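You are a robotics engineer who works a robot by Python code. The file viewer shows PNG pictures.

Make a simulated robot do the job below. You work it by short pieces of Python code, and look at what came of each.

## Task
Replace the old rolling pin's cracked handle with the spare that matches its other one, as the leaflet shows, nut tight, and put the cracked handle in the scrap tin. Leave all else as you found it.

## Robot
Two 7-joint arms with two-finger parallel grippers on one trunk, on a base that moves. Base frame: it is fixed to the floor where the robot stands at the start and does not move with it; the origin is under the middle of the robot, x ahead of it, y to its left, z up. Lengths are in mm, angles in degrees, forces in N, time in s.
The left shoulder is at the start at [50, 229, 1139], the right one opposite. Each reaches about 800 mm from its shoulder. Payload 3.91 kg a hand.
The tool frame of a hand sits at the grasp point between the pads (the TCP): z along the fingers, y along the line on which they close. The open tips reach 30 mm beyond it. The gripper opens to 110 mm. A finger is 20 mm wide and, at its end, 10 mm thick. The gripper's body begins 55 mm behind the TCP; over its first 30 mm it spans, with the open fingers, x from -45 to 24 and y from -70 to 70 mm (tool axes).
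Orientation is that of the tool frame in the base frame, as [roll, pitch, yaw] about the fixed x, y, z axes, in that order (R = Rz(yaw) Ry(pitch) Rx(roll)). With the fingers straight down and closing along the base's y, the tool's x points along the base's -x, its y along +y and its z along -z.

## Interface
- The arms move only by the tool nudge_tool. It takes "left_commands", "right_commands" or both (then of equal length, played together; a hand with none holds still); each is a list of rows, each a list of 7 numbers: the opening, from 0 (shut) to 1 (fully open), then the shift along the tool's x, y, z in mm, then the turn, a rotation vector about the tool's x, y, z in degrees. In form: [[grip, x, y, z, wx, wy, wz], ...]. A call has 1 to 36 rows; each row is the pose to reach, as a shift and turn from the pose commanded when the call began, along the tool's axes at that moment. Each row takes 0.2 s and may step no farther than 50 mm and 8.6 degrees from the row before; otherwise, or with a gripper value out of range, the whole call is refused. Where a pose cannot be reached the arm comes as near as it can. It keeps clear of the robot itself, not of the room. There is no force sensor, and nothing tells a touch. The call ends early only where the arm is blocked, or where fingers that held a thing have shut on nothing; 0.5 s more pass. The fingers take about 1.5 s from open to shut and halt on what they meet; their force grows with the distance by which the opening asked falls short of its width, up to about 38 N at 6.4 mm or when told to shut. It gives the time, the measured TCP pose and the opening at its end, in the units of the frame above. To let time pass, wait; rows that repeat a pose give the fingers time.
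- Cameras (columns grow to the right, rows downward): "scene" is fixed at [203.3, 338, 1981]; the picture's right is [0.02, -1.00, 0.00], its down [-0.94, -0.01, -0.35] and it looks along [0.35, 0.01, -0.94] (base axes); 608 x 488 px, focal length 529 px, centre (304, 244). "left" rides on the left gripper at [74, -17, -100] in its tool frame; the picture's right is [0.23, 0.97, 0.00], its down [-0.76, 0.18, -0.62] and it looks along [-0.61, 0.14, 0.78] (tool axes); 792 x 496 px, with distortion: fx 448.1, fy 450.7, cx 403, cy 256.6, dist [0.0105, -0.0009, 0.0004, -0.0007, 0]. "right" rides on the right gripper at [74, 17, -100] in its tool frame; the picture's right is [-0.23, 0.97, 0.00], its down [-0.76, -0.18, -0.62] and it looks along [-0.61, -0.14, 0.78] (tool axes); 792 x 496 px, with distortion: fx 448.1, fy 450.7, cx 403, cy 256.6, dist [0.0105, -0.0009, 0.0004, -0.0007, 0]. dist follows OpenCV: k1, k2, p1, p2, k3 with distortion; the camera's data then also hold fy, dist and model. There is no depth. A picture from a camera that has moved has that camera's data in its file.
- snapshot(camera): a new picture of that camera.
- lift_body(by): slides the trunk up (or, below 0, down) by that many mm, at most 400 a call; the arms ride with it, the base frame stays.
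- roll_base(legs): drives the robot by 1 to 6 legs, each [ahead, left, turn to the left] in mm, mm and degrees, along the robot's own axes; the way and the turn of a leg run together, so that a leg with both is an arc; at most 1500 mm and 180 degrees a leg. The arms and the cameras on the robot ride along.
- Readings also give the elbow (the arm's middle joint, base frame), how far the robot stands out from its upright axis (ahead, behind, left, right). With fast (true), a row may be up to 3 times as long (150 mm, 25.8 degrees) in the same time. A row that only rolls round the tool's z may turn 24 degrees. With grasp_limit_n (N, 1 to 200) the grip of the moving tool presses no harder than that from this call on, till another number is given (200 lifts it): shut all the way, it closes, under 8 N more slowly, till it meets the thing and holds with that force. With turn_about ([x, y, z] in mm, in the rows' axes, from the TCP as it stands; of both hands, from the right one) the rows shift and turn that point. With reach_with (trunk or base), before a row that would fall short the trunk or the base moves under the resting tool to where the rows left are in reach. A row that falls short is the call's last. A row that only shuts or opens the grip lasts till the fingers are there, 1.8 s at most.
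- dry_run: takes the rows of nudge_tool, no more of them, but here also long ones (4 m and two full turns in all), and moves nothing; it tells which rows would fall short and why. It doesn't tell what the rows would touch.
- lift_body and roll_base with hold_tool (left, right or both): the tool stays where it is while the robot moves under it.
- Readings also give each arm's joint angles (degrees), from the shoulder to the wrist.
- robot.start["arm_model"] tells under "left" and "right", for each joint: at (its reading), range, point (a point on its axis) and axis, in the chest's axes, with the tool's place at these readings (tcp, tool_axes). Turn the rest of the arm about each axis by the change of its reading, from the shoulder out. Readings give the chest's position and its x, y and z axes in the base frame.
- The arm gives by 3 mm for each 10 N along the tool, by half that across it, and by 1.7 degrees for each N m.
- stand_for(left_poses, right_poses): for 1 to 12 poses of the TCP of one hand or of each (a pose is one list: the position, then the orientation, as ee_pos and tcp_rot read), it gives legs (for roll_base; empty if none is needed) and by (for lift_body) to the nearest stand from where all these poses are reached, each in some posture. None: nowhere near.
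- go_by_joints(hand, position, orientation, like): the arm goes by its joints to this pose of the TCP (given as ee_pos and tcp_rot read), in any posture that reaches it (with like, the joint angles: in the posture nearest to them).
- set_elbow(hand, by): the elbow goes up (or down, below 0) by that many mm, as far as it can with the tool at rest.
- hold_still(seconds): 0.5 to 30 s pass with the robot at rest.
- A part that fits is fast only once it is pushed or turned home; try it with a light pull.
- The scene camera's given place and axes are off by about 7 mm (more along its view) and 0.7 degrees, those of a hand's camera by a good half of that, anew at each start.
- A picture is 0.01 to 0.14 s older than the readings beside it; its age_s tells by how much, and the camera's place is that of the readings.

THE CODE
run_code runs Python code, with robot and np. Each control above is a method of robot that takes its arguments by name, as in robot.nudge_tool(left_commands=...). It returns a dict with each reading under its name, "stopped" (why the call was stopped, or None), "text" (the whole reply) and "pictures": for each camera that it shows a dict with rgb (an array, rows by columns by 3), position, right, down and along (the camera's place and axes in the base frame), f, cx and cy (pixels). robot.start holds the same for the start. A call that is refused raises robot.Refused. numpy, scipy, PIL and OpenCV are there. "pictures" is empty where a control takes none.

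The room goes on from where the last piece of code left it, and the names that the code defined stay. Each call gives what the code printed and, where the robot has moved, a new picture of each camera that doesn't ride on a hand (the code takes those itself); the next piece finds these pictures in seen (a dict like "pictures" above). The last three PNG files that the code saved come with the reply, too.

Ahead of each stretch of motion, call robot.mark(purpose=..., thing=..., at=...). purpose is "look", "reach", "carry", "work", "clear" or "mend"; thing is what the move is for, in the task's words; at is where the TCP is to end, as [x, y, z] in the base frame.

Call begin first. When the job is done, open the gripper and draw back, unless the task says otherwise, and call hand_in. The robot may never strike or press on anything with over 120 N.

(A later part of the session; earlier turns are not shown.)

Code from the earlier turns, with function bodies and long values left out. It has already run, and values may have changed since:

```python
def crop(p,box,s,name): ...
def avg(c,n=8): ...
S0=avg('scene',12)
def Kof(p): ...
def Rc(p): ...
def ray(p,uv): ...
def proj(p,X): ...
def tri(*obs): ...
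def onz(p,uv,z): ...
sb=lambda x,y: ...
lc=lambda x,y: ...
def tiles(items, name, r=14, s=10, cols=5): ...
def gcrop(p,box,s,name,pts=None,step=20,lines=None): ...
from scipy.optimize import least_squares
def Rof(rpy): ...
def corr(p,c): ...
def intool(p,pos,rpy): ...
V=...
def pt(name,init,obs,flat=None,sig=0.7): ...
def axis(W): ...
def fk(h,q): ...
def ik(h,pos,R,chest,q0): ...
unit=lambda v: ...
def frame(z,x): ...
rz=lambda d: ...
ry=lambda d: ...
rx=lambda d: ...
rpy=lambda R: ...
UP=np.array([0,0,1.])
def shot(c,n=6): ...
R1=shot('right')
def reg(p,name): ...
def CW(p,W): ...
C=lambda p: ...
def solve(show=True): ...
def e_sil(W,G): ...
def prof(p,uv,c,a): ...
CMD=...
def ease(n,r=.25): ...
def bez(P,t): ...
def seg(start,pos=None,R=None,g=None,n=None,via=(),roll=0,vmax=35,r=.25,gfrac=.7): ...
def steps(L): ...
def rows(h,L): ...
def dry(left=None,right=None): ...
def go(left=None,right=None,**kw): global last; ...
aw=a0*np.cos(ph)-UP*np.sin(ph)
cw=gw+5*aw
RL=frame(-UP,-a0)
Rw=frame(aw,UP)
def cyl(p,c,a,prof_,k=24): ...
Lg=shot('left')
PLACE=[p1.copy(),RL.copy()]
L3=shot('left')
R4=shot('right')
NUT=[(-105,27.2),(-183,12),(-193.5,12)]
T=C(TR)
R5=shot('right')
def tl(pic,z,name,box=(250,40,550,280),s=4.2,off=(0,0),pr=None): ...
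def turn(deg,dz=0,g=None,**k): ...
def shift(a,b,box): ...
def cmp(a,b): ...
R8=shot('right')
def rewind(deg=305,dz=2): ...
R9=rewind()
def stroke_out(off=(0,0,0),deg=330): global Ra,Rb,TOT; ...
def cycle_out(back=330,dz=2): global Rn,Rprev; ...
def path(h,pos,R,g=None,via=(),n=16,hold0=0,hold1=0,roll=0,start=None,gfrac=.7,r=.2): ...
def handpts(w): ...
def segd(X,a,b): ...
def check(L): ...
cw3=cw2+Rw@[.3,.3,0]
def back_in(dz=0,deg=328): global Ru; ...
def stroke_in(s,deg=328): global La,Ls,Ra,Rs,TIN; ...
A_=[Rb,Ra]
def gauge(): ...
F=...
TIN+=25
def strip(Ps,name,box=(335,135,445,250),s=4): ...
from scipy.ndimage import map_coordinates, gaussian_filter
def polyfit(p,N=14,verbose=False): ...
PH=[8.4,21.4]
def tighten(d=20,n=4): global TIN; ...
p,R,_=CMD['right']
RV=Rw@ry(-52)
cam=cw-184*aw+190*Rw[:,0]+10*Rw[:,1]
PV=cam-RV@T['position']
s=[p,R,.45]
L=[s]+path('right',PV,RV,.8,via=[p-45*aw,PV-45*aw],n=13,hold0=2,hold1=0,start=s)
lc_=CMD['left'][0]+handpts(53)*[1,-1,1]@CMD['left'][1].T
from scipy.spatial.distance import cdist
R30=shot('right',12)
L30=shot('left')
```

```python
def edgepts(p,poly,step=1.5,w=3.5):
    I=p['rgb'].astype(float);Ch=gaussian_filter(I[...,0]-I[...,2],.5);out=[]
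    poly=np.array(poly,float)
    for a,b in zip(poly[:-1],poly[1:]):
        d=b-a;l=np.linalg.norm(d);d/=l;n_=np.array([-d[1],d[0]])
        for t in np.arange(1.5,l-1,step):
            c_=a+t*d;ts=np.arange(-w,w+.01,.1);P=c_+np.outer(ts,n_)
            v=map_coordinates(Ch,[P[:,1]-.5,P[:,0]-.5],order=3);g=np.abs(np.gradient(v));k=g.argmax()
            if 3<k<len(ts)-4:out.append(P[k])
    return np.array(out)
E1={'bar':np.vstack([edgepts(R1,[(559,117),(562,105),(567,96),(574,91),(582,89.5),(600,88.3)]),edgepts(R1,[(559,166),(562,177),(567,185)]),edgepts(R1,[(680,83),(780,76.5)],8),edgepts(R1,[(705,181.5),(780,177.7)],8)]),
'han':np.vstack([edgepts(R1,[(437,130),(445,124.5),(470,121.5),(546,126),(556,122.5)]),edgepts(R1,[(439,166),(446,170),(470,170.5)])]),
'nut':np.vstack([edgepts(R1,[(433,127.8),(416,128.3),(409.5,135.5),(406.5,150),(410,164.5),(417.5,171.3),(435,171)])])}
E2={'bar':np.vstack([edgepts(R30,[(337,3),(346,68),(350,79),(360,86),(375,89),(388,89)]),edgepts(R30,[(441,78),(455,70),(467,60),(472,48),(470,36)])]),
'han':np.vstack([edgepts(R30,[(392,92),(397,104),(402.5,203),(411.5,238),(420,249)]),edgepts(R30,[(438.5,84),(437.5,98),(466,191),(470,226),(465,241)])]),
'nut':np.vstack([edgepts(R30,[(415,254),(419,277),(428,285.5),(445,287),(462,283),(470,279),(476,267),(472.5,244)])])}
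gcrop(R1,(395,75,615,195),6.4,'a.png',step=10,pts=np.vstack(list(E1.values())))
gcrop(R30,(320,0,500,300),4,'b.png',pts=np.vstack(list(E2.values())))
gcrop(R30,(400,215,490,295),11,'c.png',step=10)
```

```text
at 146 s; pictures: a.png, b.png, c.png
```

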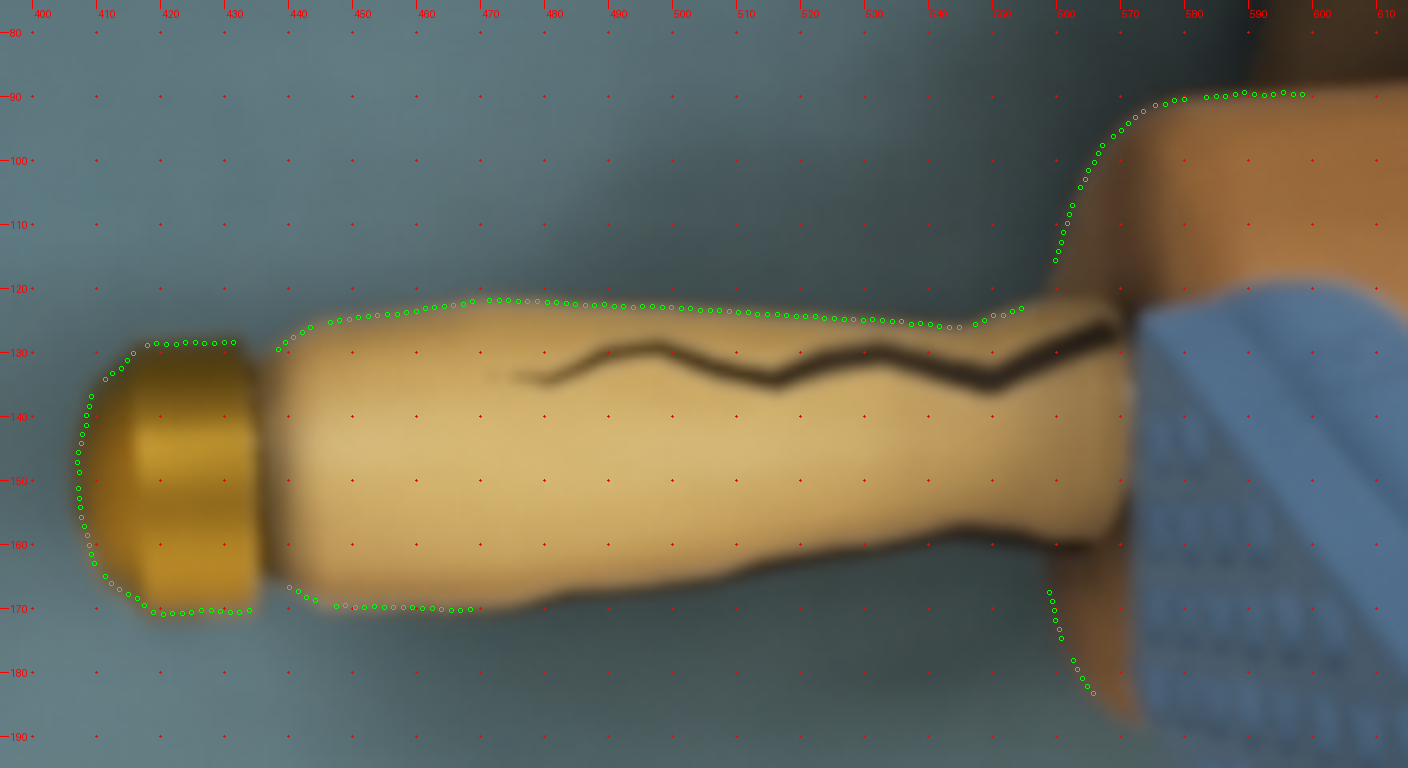

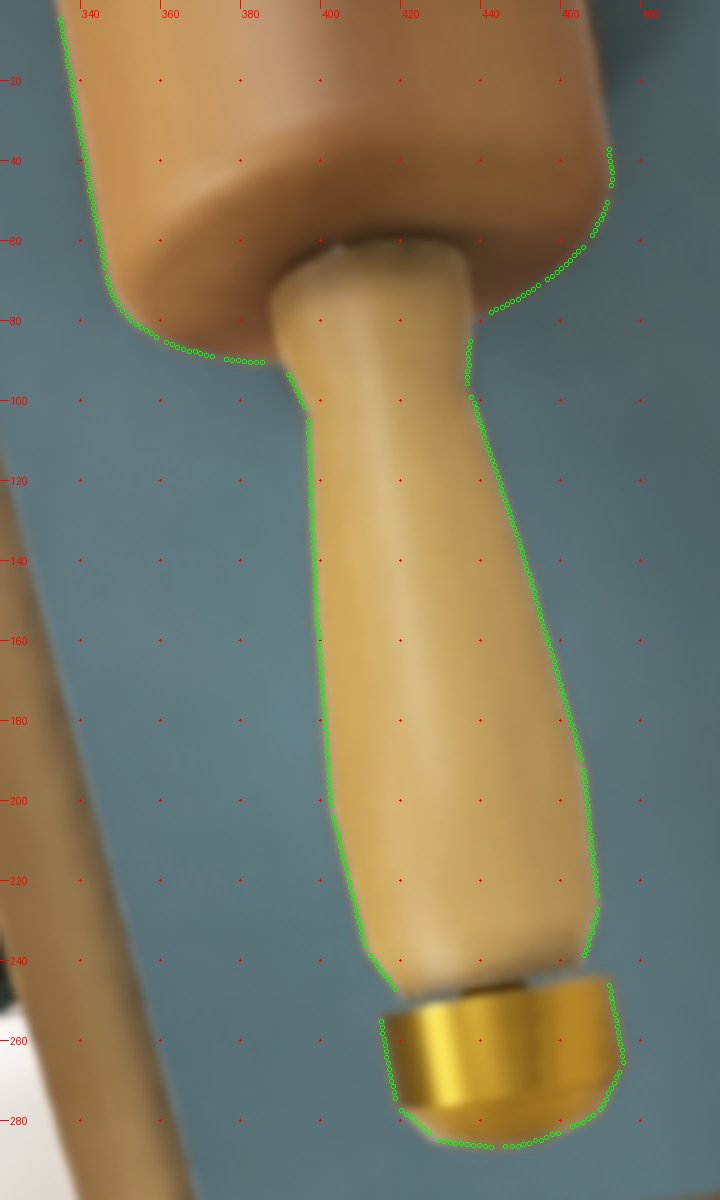

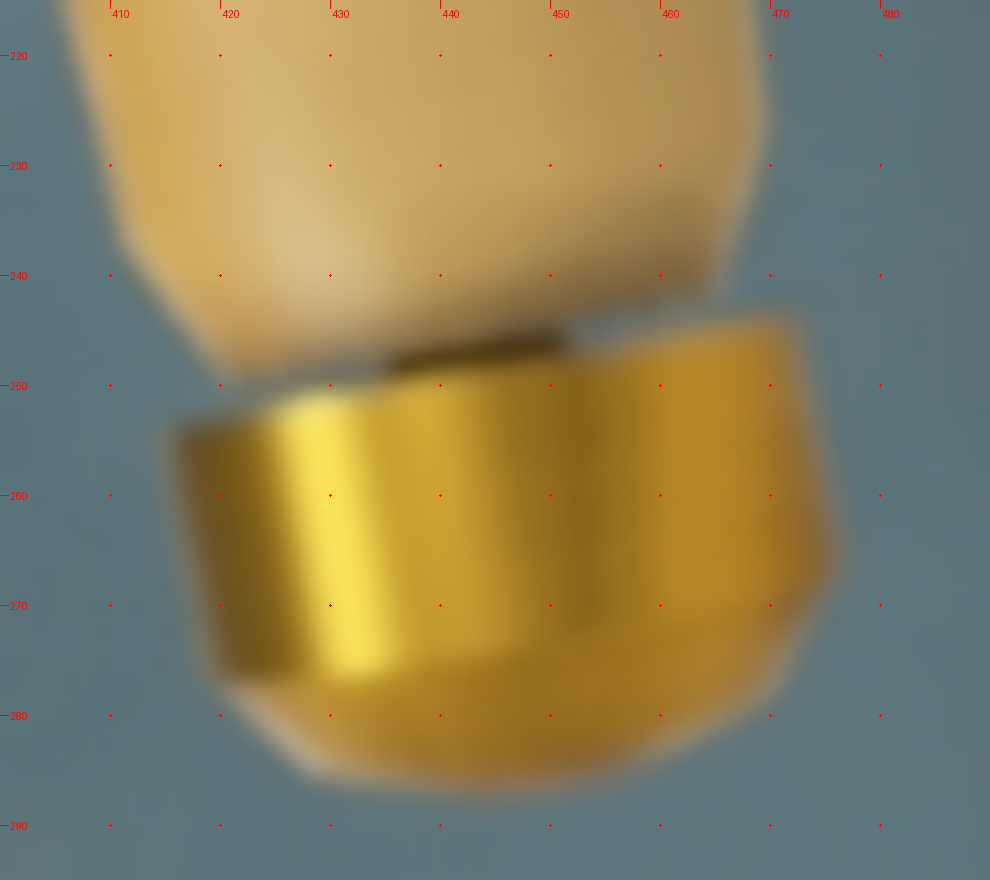

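```python
E2['bar']=np.vstack([E2['bar'],edgepts(R30,[(466.5,2),(471.5,36)])])
c,a0=axis(V)
views=[(C(R1),E1,c-110*a0,-a0),(C(R30),E2,cw3-105*aw,-aw)]
RAYS=[{k:np.array([ray(p,uv)[1] for uv in E[k]]) for k in E} for p,E,_,_ in views]
def sdist(o,Vv,c_,a_,S,Rr):
    d=o-c_;t0=-(Vv@d-(Vv@a_)*(d@a_))/(1-(Vv@a_)**2);ts=t0[:,None]+np.linspace(-32,32,257)
    X=d+ts[...,None]*Vv[:,None,:];s=X@a_;r=np.linalg.norm(X-s[...,None]*a_,axis=2)
    best=np.full(s.shape,1e9)
    for i in range(len(S)-1):
        e=np.array([S[i+1]-S[i],Rr[i+1]-Rr[i]]);u=np.clip(((s-S[i])*e[0]+(r-Rr[i])*e[1])/(e@e),0,1)
        best=np.minimum(best,np.hypot(s-S[i]-u*e[0],r-Rr[i]-u*e[1]))
    ins=(r<np.interp(s,S,Rr))&(s<S[-1]);return np.where(ins,-best,best).min(1)
x0=np.array([27.2,2.,2., 13,8.9,55,13.7,70,12.7,9.6, 12.2,10.5,14.3,8.8,15.5,4.5,16]+[0,0,0,0,0,1.8,78.3,0]*2)
sg=np.array([1,1,1, .01,1,2,1,2,1,1, 1,.01,1,1,1,.5,1]+[1.5,1.5,3,.25,.4,3,3,.3]*2)
def rs(x):
    out=[]
    for i,(p,E,c_,a_) in enumerate(views):
        y=x[17+8*i:25+8*i];F_=frame(a_,p['position']-c_);cc=c_+F_@y[:3];aa=unit(F_@[np.radians(y[3]),np.radians(y[4]),1]);o=p['position']
        out+=[sdist(o,RAYS[i]['bar'],cc,aa,[-210,-x[1],0,.01],[x[0],x[0],x[0]-x[2],0])]
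        out+=[sdist(o,RAYS[i]['han'],cc+aa*y[5]+F_[:,1]*y[7],aa,[0,4.5,x[3],x[5],x[7],76,76.01],[10.3,10.9,x[4],x[6],x[8],x[9],0])]
        out+=[sdist(o,RAYS[i]['nut'],cc+aa*y[6],aa,[-3,x[11],x[12],x[14],x[16]],[x[10],x[10],x[13],x[15],0])]
    return np.r_[np.concatenate(out)/.25,(x-x0)/sg]
o=least_squares(rs,x0,loss='soft_l1',diff_step=None,x_scale=np.minimum(sg,1),max_nfev=40);sd=np.sqrt(np.diag(np.linalg.pinv(o.jac.T@o.jac)))
print(o.x[:17]);print('before',o.x[17:25],sd[17:25]);print('after ',o.x[25:],sd[25:]);print(np.std(o.fun)*.25)
```

```text
[26.88  2.3   1.5  13.    8.6  54.2  13.39 69.94 12.31  9.24 11.94 10.5  14.96  8.38 16.27  4.54 17.02]
before [-0.45 -0.3  -0.19 -0.07 -0.09  1.22 76.51  0.53] [1.2  0.04 0.38 0.22 0.03 0.27 0.43 0.06]
after  [ 0.88  0.03  1.07  0.21 -0.1   1.1  76.93  0.04] [0.86 0.03 0.34 0.27 0.03 0.24 0.43 0.04]
0.11971065010983455
at 146 s; pictures: none, as the robot has not moved
```

```python
yy,xx=np.mgrid[0:496,0:792]
def mshift(a,b,mask,init=(0,0),scale=None):
    A=gaussian_filter(a['rgb'].astype(float),(.8,.8,0));B=gaussian_filter(b['rgb'].astype(float),(.8,.8,0));y,x=np.nonzero(mask);t=A[y,x]
    def f(d):
        v=np.stack([map_coordinates(B[...,k],[y+d[1],x+d[0]],order=1) for k in range(3)],1);r=[]
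        for k in range(3):
            M=np.c_[v[:,k],np.ones(len(v))];r.append(M@np.linalg.lstsq(M,t[:,k],rcond=None)[0]-t[:,k])
        return np.concatenate(r)
    best=min(((u,v) for u in range(-7,8,2) for v in range(-5,6,2)),key=lambda d:(f(d)**2).sum())
    return least_squares(f,np.array(best)+.01,loss='soft_l1',f_scale=4).x
rr=np.hypot(xx-394,(yy-94));mb=(rr>50)&(rr<60)&((abs(xx-392)>40)|(yy<70))
rn=np.hypot((xx-389.5)/40.5,(yy-204.5)/34.7);mn=(abs(rn-1)<.13)&(abs(xx-389)<30)
mf1=(xx>318)&(xx<345)&(yy>36)&(yy<68);mf2=(xx>452)&(xx<500)&(yy>25)&(yy<80)
def AB(z):
    p0=proj(T,[0,0,z])[0];return (proj(T,[1,0,z])[0]-p0)[1],(proj(T,[0,0,z+1])[0]-p0)[1]
res=[]
for n_,p,out,tz in[('R4',R4,0,-.2),('R5',R5,0,-2.2),('R8',R8,290,-.7),('R9',R9,595,0),('Rn',Rn,1235,1.9),('A0',A_[0],-328,1.),('A1',A_[1],-656,0),('A2',A_[2],-984,-1.1),('A3',A_[3],-1312,-2.2)]:
    b,nn,f1,f2=[mshift(R9,p,m) for m in(mb,mn,mf1,mf2)]
    zf,zb,zn=205,111,20.5
    xf=((f1[1]+f2[1])/2-AB(zf)[1]*tz)/AB(zf)[0];xb=(b[1]-AB(zb)[1]*tz)/AB(zb)[0];xn=xb+(xb-xf)*(zb-zn)/(zf-zb)
    d=-((nn[1]-AB(zn)[0]*xn)/AB(zn)[1]-tz);res.append((out,d));print(n_,out,b,nn,f1,f2,'nut out %.2f'%d)
res=np.array(res);print(np.polyfit(res[:5,0]/360,res[:5,1],1),np.polyfit(res[5:,0]/360,res[5:,1],1))
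print('total thread',((res[5:,1]-res[5:,0]/288).mean()-(res[:5,1]-res[:5,0]/288).mean())*288)
```

```text
R4 0 [-2.61  0.41] [-2.18 -2.76] [-2.8  -0.09] [-2.35  1.  ] nut out -1.78
R5 0 [-1.24  2.56] [0.65 1.24] [-2.52  1.52] [-1.88  2.1 ] nut out -1.97
R8 290 [-5.05  1.1 ] [-5.17  0.1 ] [-4.69  0.76] [-4.25  1.7 ] nut out -0.62
R9 595 [0. 0.] [ 0. -0.] [-0. -0.] [0. 0.] nut out -0.00
Rn 1235 [-0.15 -1.84] [-0.5  -0.05] [ 0.02 -1.32] [-0.59 -0.81] nut out 2.18
A0 -328 [-1.11 -2.96] [-0.61 -1.73] [-1.39 -2.17] [-0.62 -0.61] nut out 2.31
A1 -656 [-1.32 -2.24] [-0.6  -1.15] [-1.71 -2.02] [-0.83 -1.58] nut out 0.96
A2 -984 [-1.51 -0.48] [-0.2  -0.12] [-2.37 -1.03] [-1.23 -0.69] nut out -0.44
A3 -1312 [-2.16 -0.49] [-0.37 -0.29] [-2.88 -1.2 ] [-1.3 -0.3] nut out -0.72
[ 1.16 -1.81] [1.15 3.15]
total thread 1521.1582809934757
at 146 s; pictures: none, as the robot has not moved
```

```python
PG=cw+Rw@[0,.6,-210.2];RG=Rw@rz(-70)
L=path('right',PG,RG,.36,via=[PV-45*aw,PG-45*aw],n=15,hold0=0,hold1=2,gfrac=1,r=.15)
print([round(segd(a+handpts(110*g)@Q.T,cw-100*aw,cw-186*aw)-13) for a,Q,g in L])
robot.mark(purpose="reach",thing="nut",at=PG.round().tolist())
go(None,L);R31=shot('right');L00=shot('left')
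tl(R31,26.5,'a.png')
```

```text
steps (np.float64(10.656082897598521), np.float64(7.310292699599886))
[44, 48, 41, 33, 27, 21, 17, 16, 15, 15, 14, 12, 11, 10, 9]
left 149.1 [591.8, 283.8, 985.6] err [-0.57 -1.14  0.72] tool [ 1.39  0.39 -0.26] rot [-0.25 -0.1   0.13] w 53.3 [ 95.  38. -92.  93. -72.  77. -46.]
right 149.1 [562.5, 93.7, 1055.3] err [ 1.07 -0.91  0.24] tool [-1.14  0.39 -0.77] rot [ 0.04 -0.04 -0.25] w 39.7 [  61.   56.  -58.  112.  -59.   45. -115.]
{"right joints allow a turn about the tool's z of": [360.0, -60.0]}
at 149 s; pictures: scene, a.png
```

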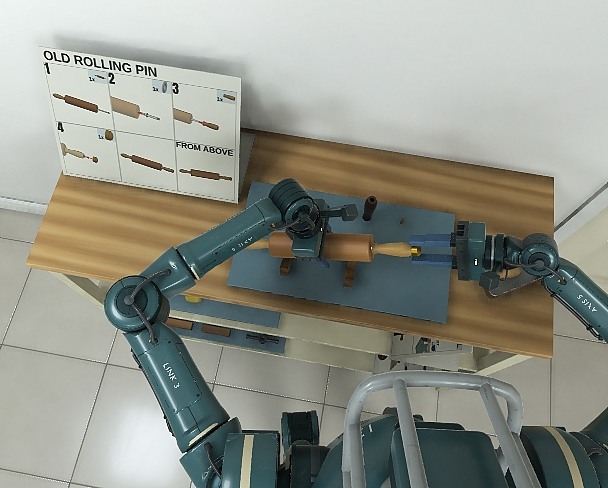

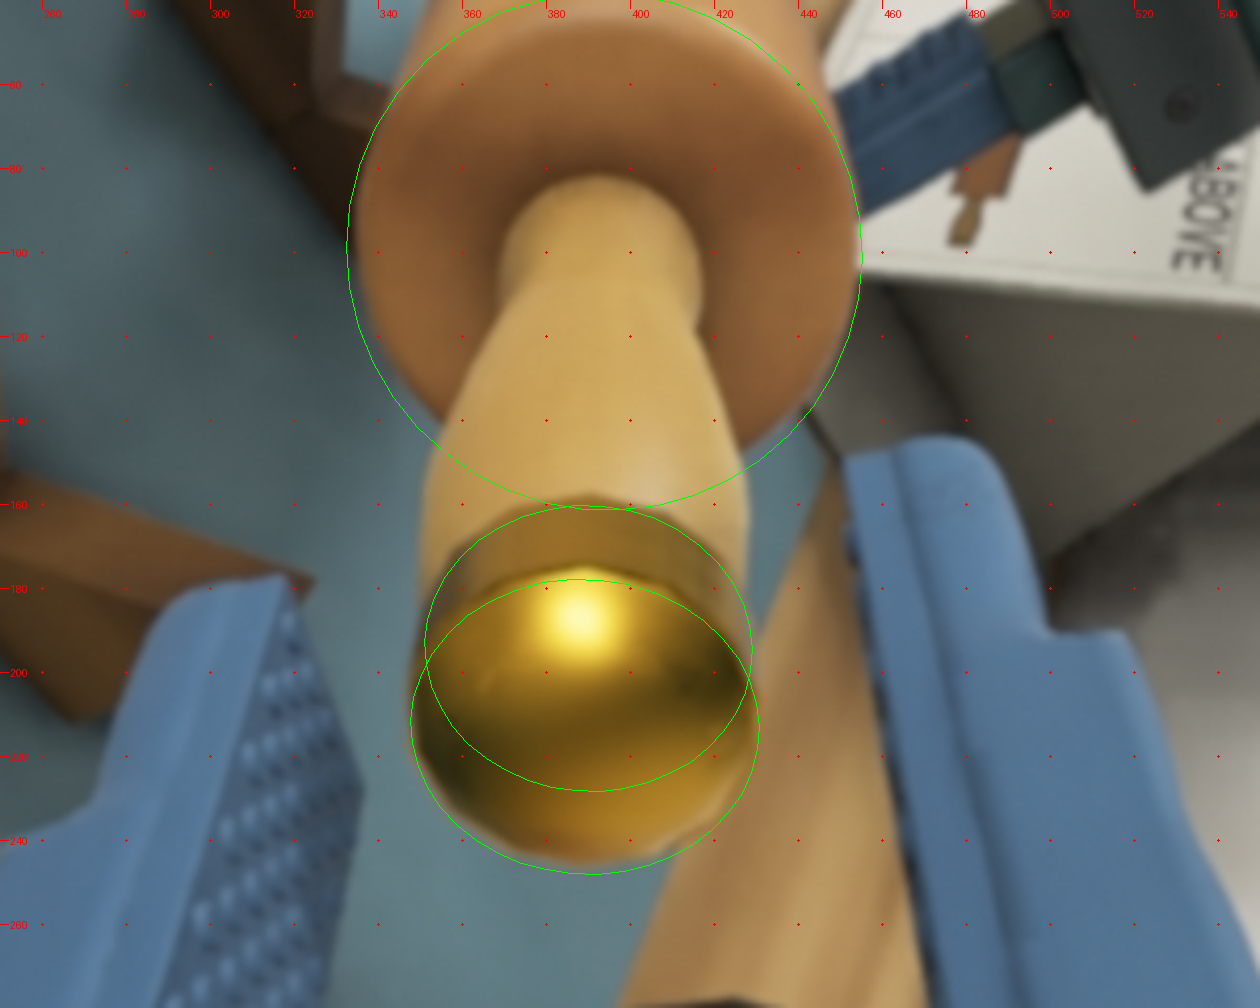

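```python
robot.mark(purpose="work",thing="nut",at=PG.round().tolist())
f0=polyfit(R31);print(f0,(f0[0]-70)%(360/14))
p=PG+RG@[.4,0,0];s=[p,RG,0]
go(None,[[p,RG,.32],s]+seg(s,p+.3*aw,None,0,roll=130));gauge();R32=shot('right');f1=polyfit(R32);print(f1,(f1[0]+60)%(360/14))
strip([R31,R32],'a.png',box=(330,140,450,265),s=5)
```

```text
(np.float64(14.7), np.float64(0.251)) 21.84285714285715
left 151.8 [592.1, 284.1, 985.5] err [-0.27 -0.84  0.62] tool [ 1.03  0.14 -0.29] rot [-0.01  0.1   0.04] w 53.3 [ 95.  38. -92.  93. -72.  76. -45.]
right 151.8 [562.1, 94.2, 1055.6] err [ 0.99 -0.79  0.51] tool [ 1.09  0.32 -0.77] rot [ 0.13 -0.33 -0.33] w 23.9 [ 80.  59. -81. 112. -44.  36.   5.]
{"right joints allow a turn about the tool's z of": [230.0, -190.0]}
TIN 1477 far (0.25, 2.8, 0.999) near (0.36, -0.24, 0.97) grain (-0.11, 0.38, 1.0)
(np.float64(12.8), np.float64(0.298)) 21.371428571428567
at 152 s; pictures: scene, a.png
```

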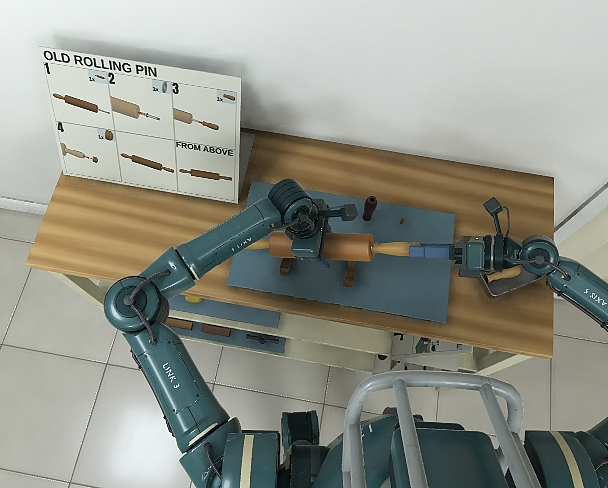

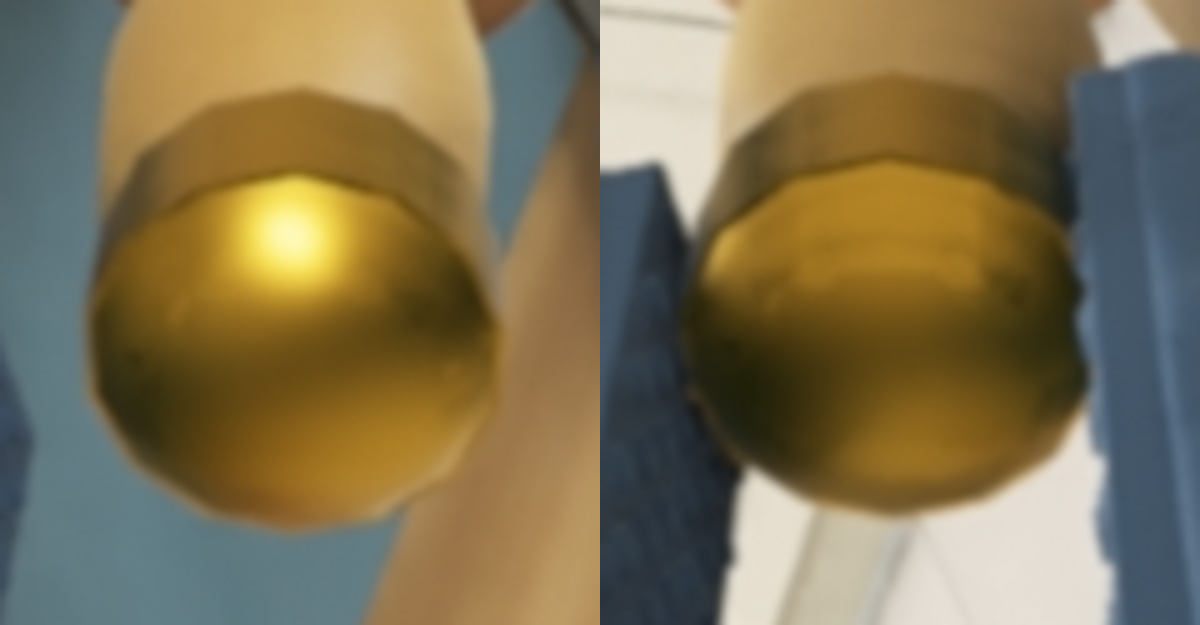

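```python
PH=[f1[0]];F=[R32];tighten(13,3);strip(F,'a.png',box=(330,140,450,265),s=5)
```

```text
left 152.6 [593.5, 285.3, 986.4] err [1.13 0.36 1.52] tool [ 0.02 -1.06 -1.61] rot [0.09 0.2  0.04] w 53.3 [ 95.  38. -92.  94. -72.  76. -45.]
right 152.6 [561.0, 95.4, 1054.5] err [-0.11  0.41 -0.59] tool [-0.28  0.35  0.56] rot [ 0.12 -0.17 -0.34] w 23.3 [ 82.  59. -83. 112. -43.  35.  16.]
{"right joints allow a turn about the tool's z of": [210.0, -210.0]}
TIN 1490 far (1.13, 3.24, 0.998) near (0.42, -0.39, 0.958) grain (-0.15, 0.7, 1.0)
phase (np.float64(25.4), np.float64(0.236)) nut turned -0.11428571428571743
at 153 s; pictures: scene, a.png
```

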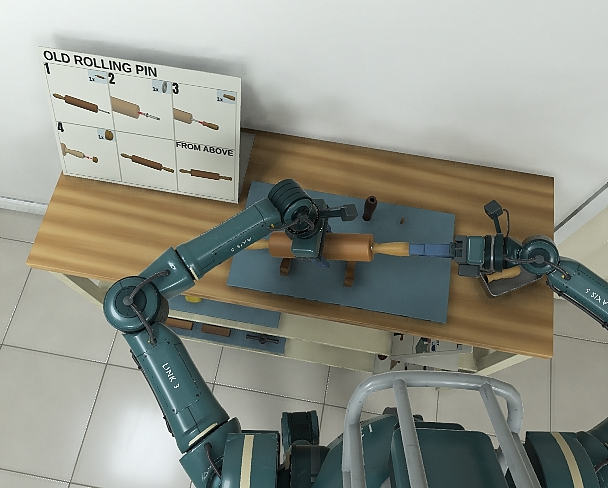

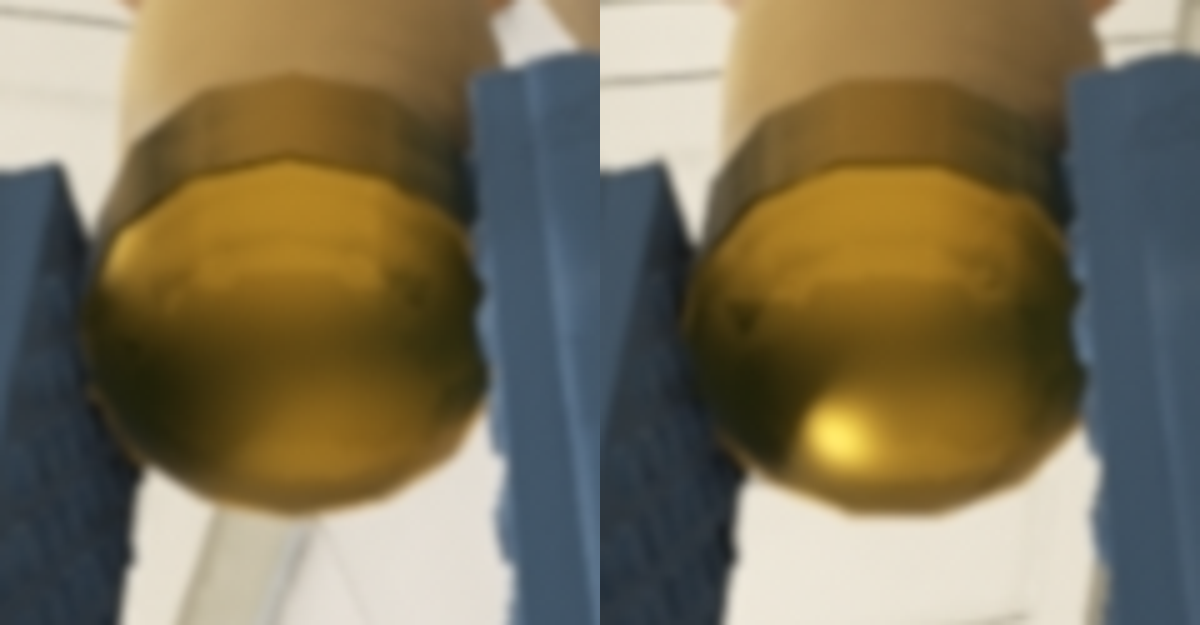

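```python
p,R,_=CMD['right'];s=[p,R,.4];PB=cw-310*aw
robot.mark(purpose="clear",thing="nut",at=PB.round().tolist())
go(None,[s]+path('right',PB,Rw@rz(15),.6,n=9,start=s))
robot.mark(purpose="carry",thing="old rolling pin",at=PLACE[0].round().tolist())
PL=PLACE[0]+.8*RL[:,1]
go(path('left',PL,RL,n=10,hold1=4))
R33=shot('right');L33=shot('left');S33=shot('scene',12)
gcrop(R33,(300,0,720,300),2.8,'a.png',lines=cyl(C(R33),c-5*a0,a0,NUT));gcrop(L33,(0,0,792,496),1.2,'b.png',step=50)
print(shift(Lg,L33,(620,15,700,100)),shift(Lg,L33,(575,30,640,140)))
```

```text
steps (np.float64(13.567817764074169), np.float64(7.414772727272741))
left 155.5 [593.3, 285.3, 986.0] err [0.93 0.36 1.12] tool [-0.09 -0.86 -1.23] rot [-0.01  0.3  -0.24] w 53.3 [ 95.  38. -92.  94. -72.  76. -45.]
right 155.5 [547.0, 0.6, 1090.6] err [ 0.93 -1.49  1.41] tool [ 1.14  0.89 -1.73] rot [ 0.18 -0.09 -0.16] w 65.1 [ 73.  72. -67. 111. -36.  52. -46.]
{"right joints allow a turn about the tool's z of": [230.0, -150.0]}
steps (np.float64(7.927429620792889), np.float64(3.8961038961038983))
left 157.7 [592.5, 285.0, 921.0] err [ 0.92 -0.06  1.12] tool [-0.08 -0.92 -1.12] rot [-0.2   0.3  -0.16] w 53.3 [  95.   29. -101.   93.  -86.   81.  -36.]
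right 157.7 [546.0, -0.2, 1090.0] err [-0.07 -2.29  0.81] tool [ 0.06  0.29 -2.41] rot [ 0.   -0.02 -0.05] w 65.1 [ 73.  72. -67. 111. -36.  52. -46.]
{"left joints allow a turn about the tool's z of": [130.0, -210.0]}
(0.95, -0.48, 0.993) (0.64, -0.74, 0.998)
at 158 s; pictures: scene, a.png, b.png
```

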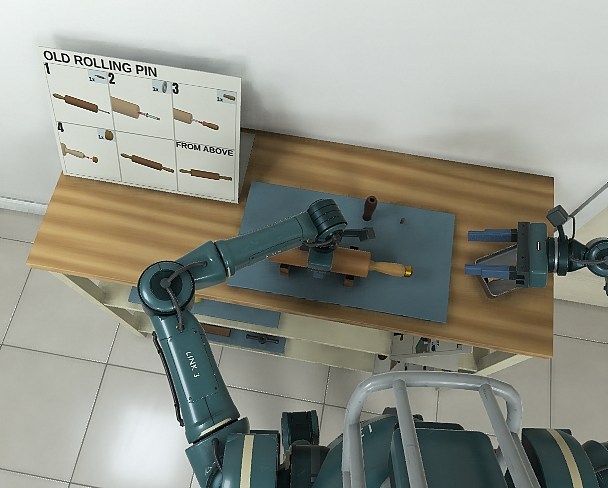

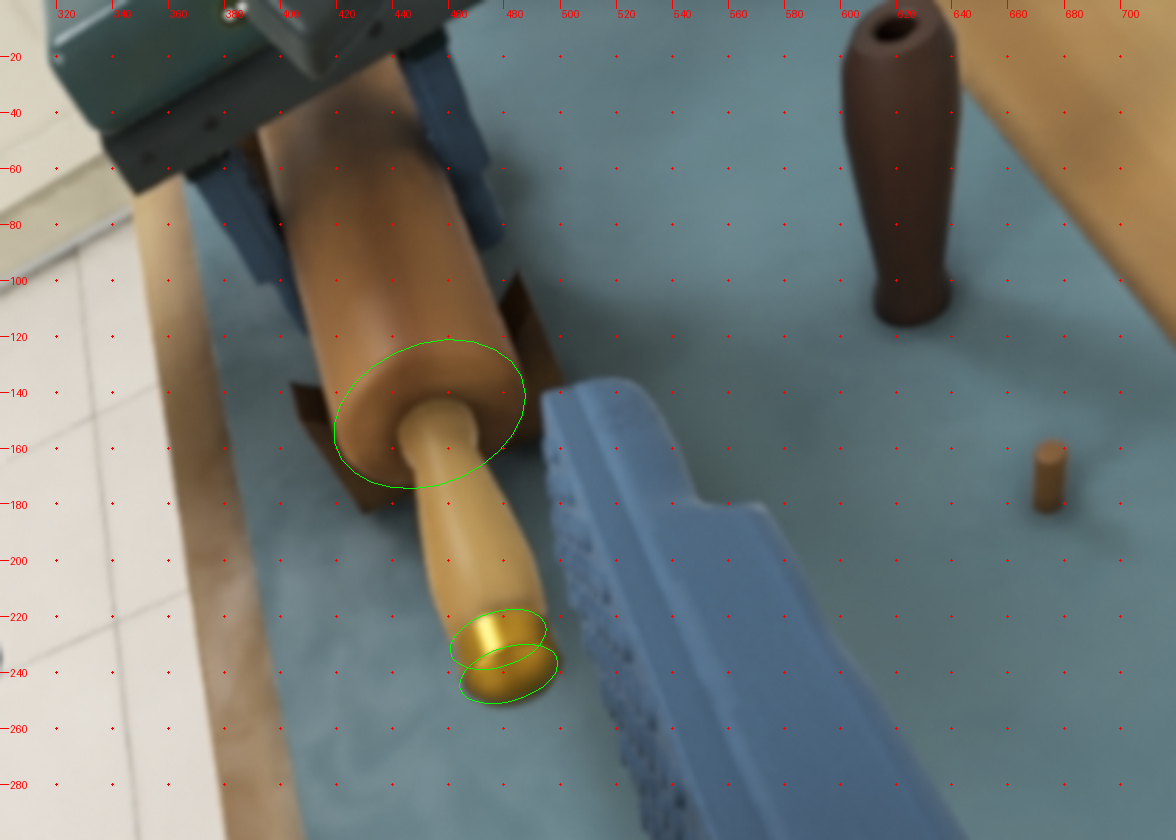

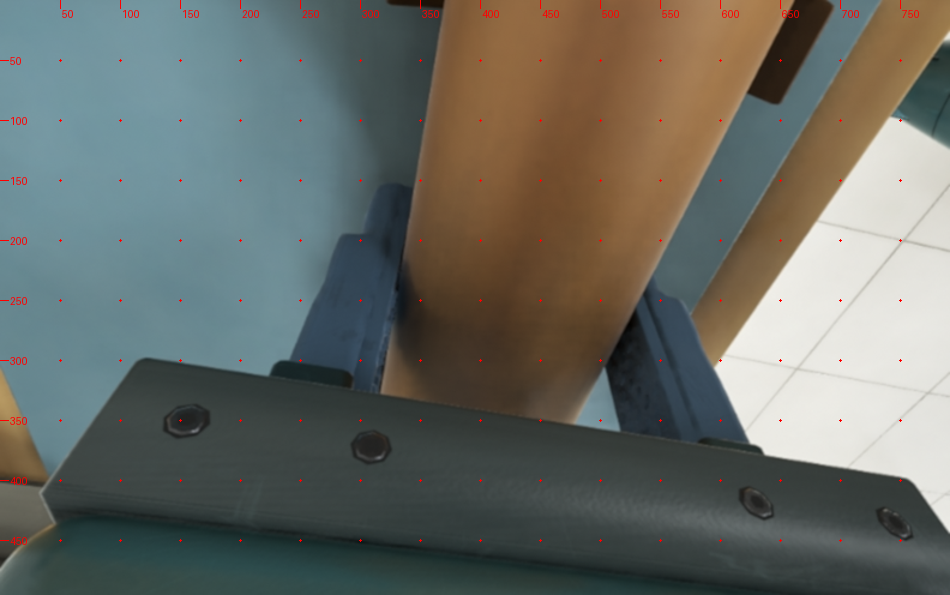

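```python
PE=PL+[-40,0,150];s=[PL,RL,.8]
robot.mark(purpose="clear",thing="old rolling pin",at=PE.round().tolist())
go([s]+seg(s,PE,via=[PL+90*UP],n=8))
R34=shot('right',10);S34=shot('scene',12)
crop(S34,(220,170,560,330),4.2,'a.png');gcrop(R34,(280,0,720,300),2.8,'b.png')
for n_,b in[('nut',(402,263,416,281)),('barrel R',(358,248,374,260)),('left end',(228,236,262,254)),('dark',(360,192,380,224)),('tin',(470,250,492,262)),('leaflet',(170,130,240,200))]:print(n_,shift(S0,S34,b))
```

```text
left 160.5 [552.1, 284.2, 1071.4] err [ 0.52 -0.86  1.52] tool [ 0.77 -0.65 -1.52] rot [-0.1   0.3  -0.16] w 88.4 [109.  32. -93.  99. -72.  95. -32.]
right 160.5 [545.7, -0.3, 1090.0] err [-0.37 -2.39  0.81] tool [-0.06  0.03 -2.55] rot [ 0.39 -0.15 -0.06] w 65.1 [ 73.  72. -67. 111. -36.  51. -46.]
{"left joints allow a turn about the tool's z of": [140.0, -230.0]}
nut (-0.04, -0.23, 0.901)
barrel R (0.33, -0.1, 0.762)
left end (4.06, -10.45, 0.105)
dark (0.07, -0.04, 0.762)
tin (0.1, -0.07, 0.954)
leaflet (-0.01, -0.02, 0.989)
at 161 s; pictures: scene, a.png, b.png
```

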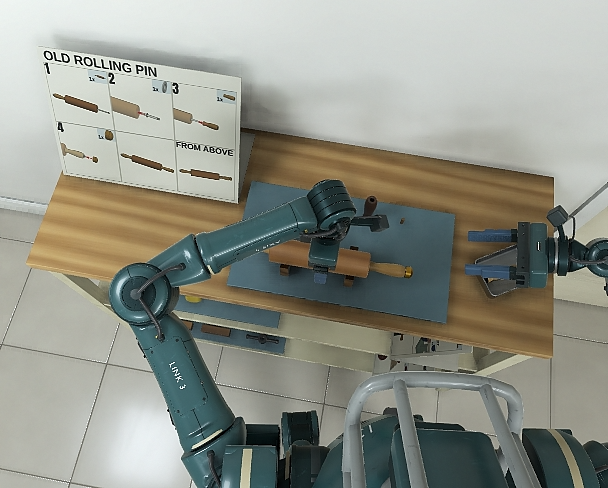

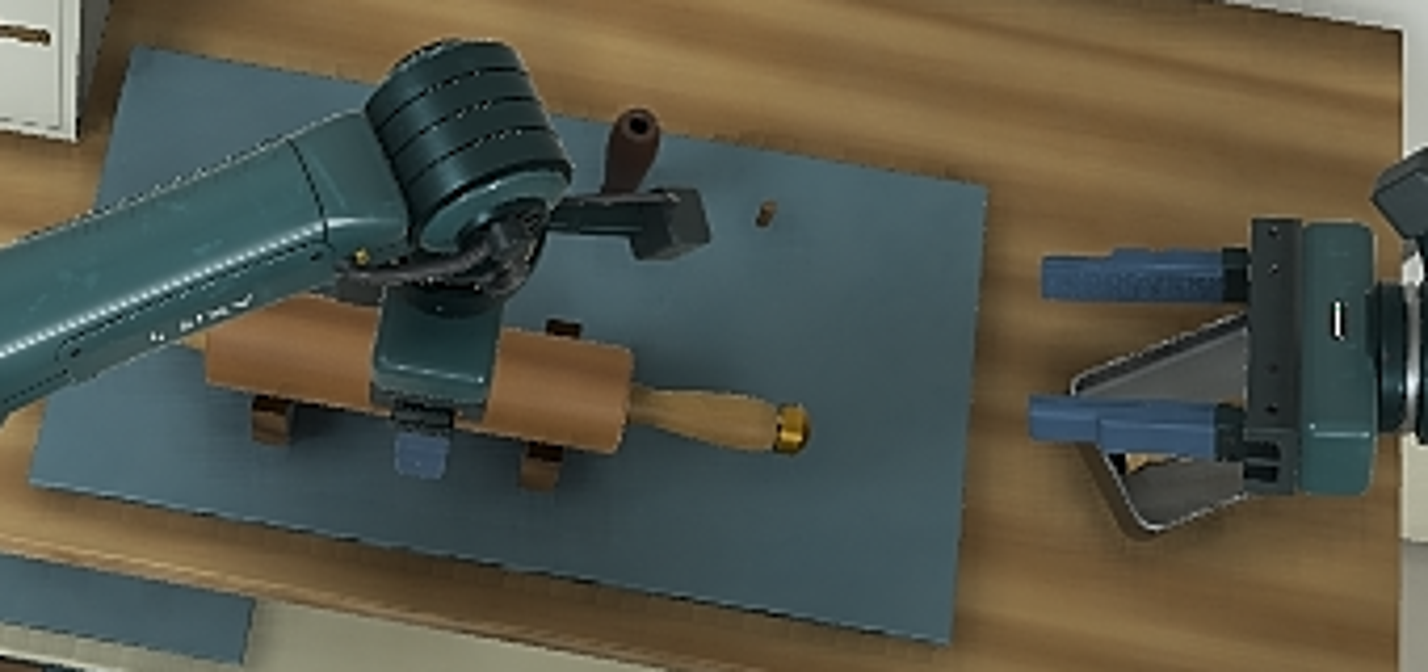

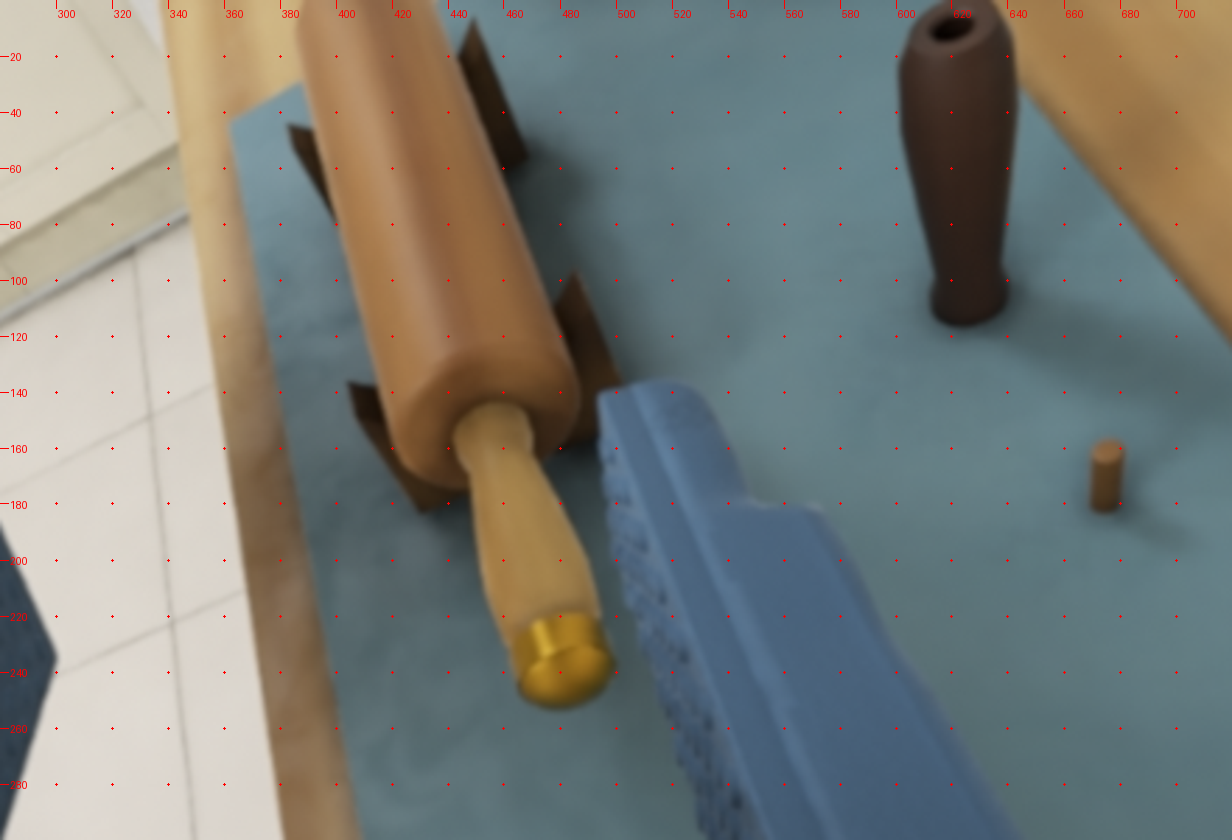

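Request:
hand_in()

```text
Handed in.
```

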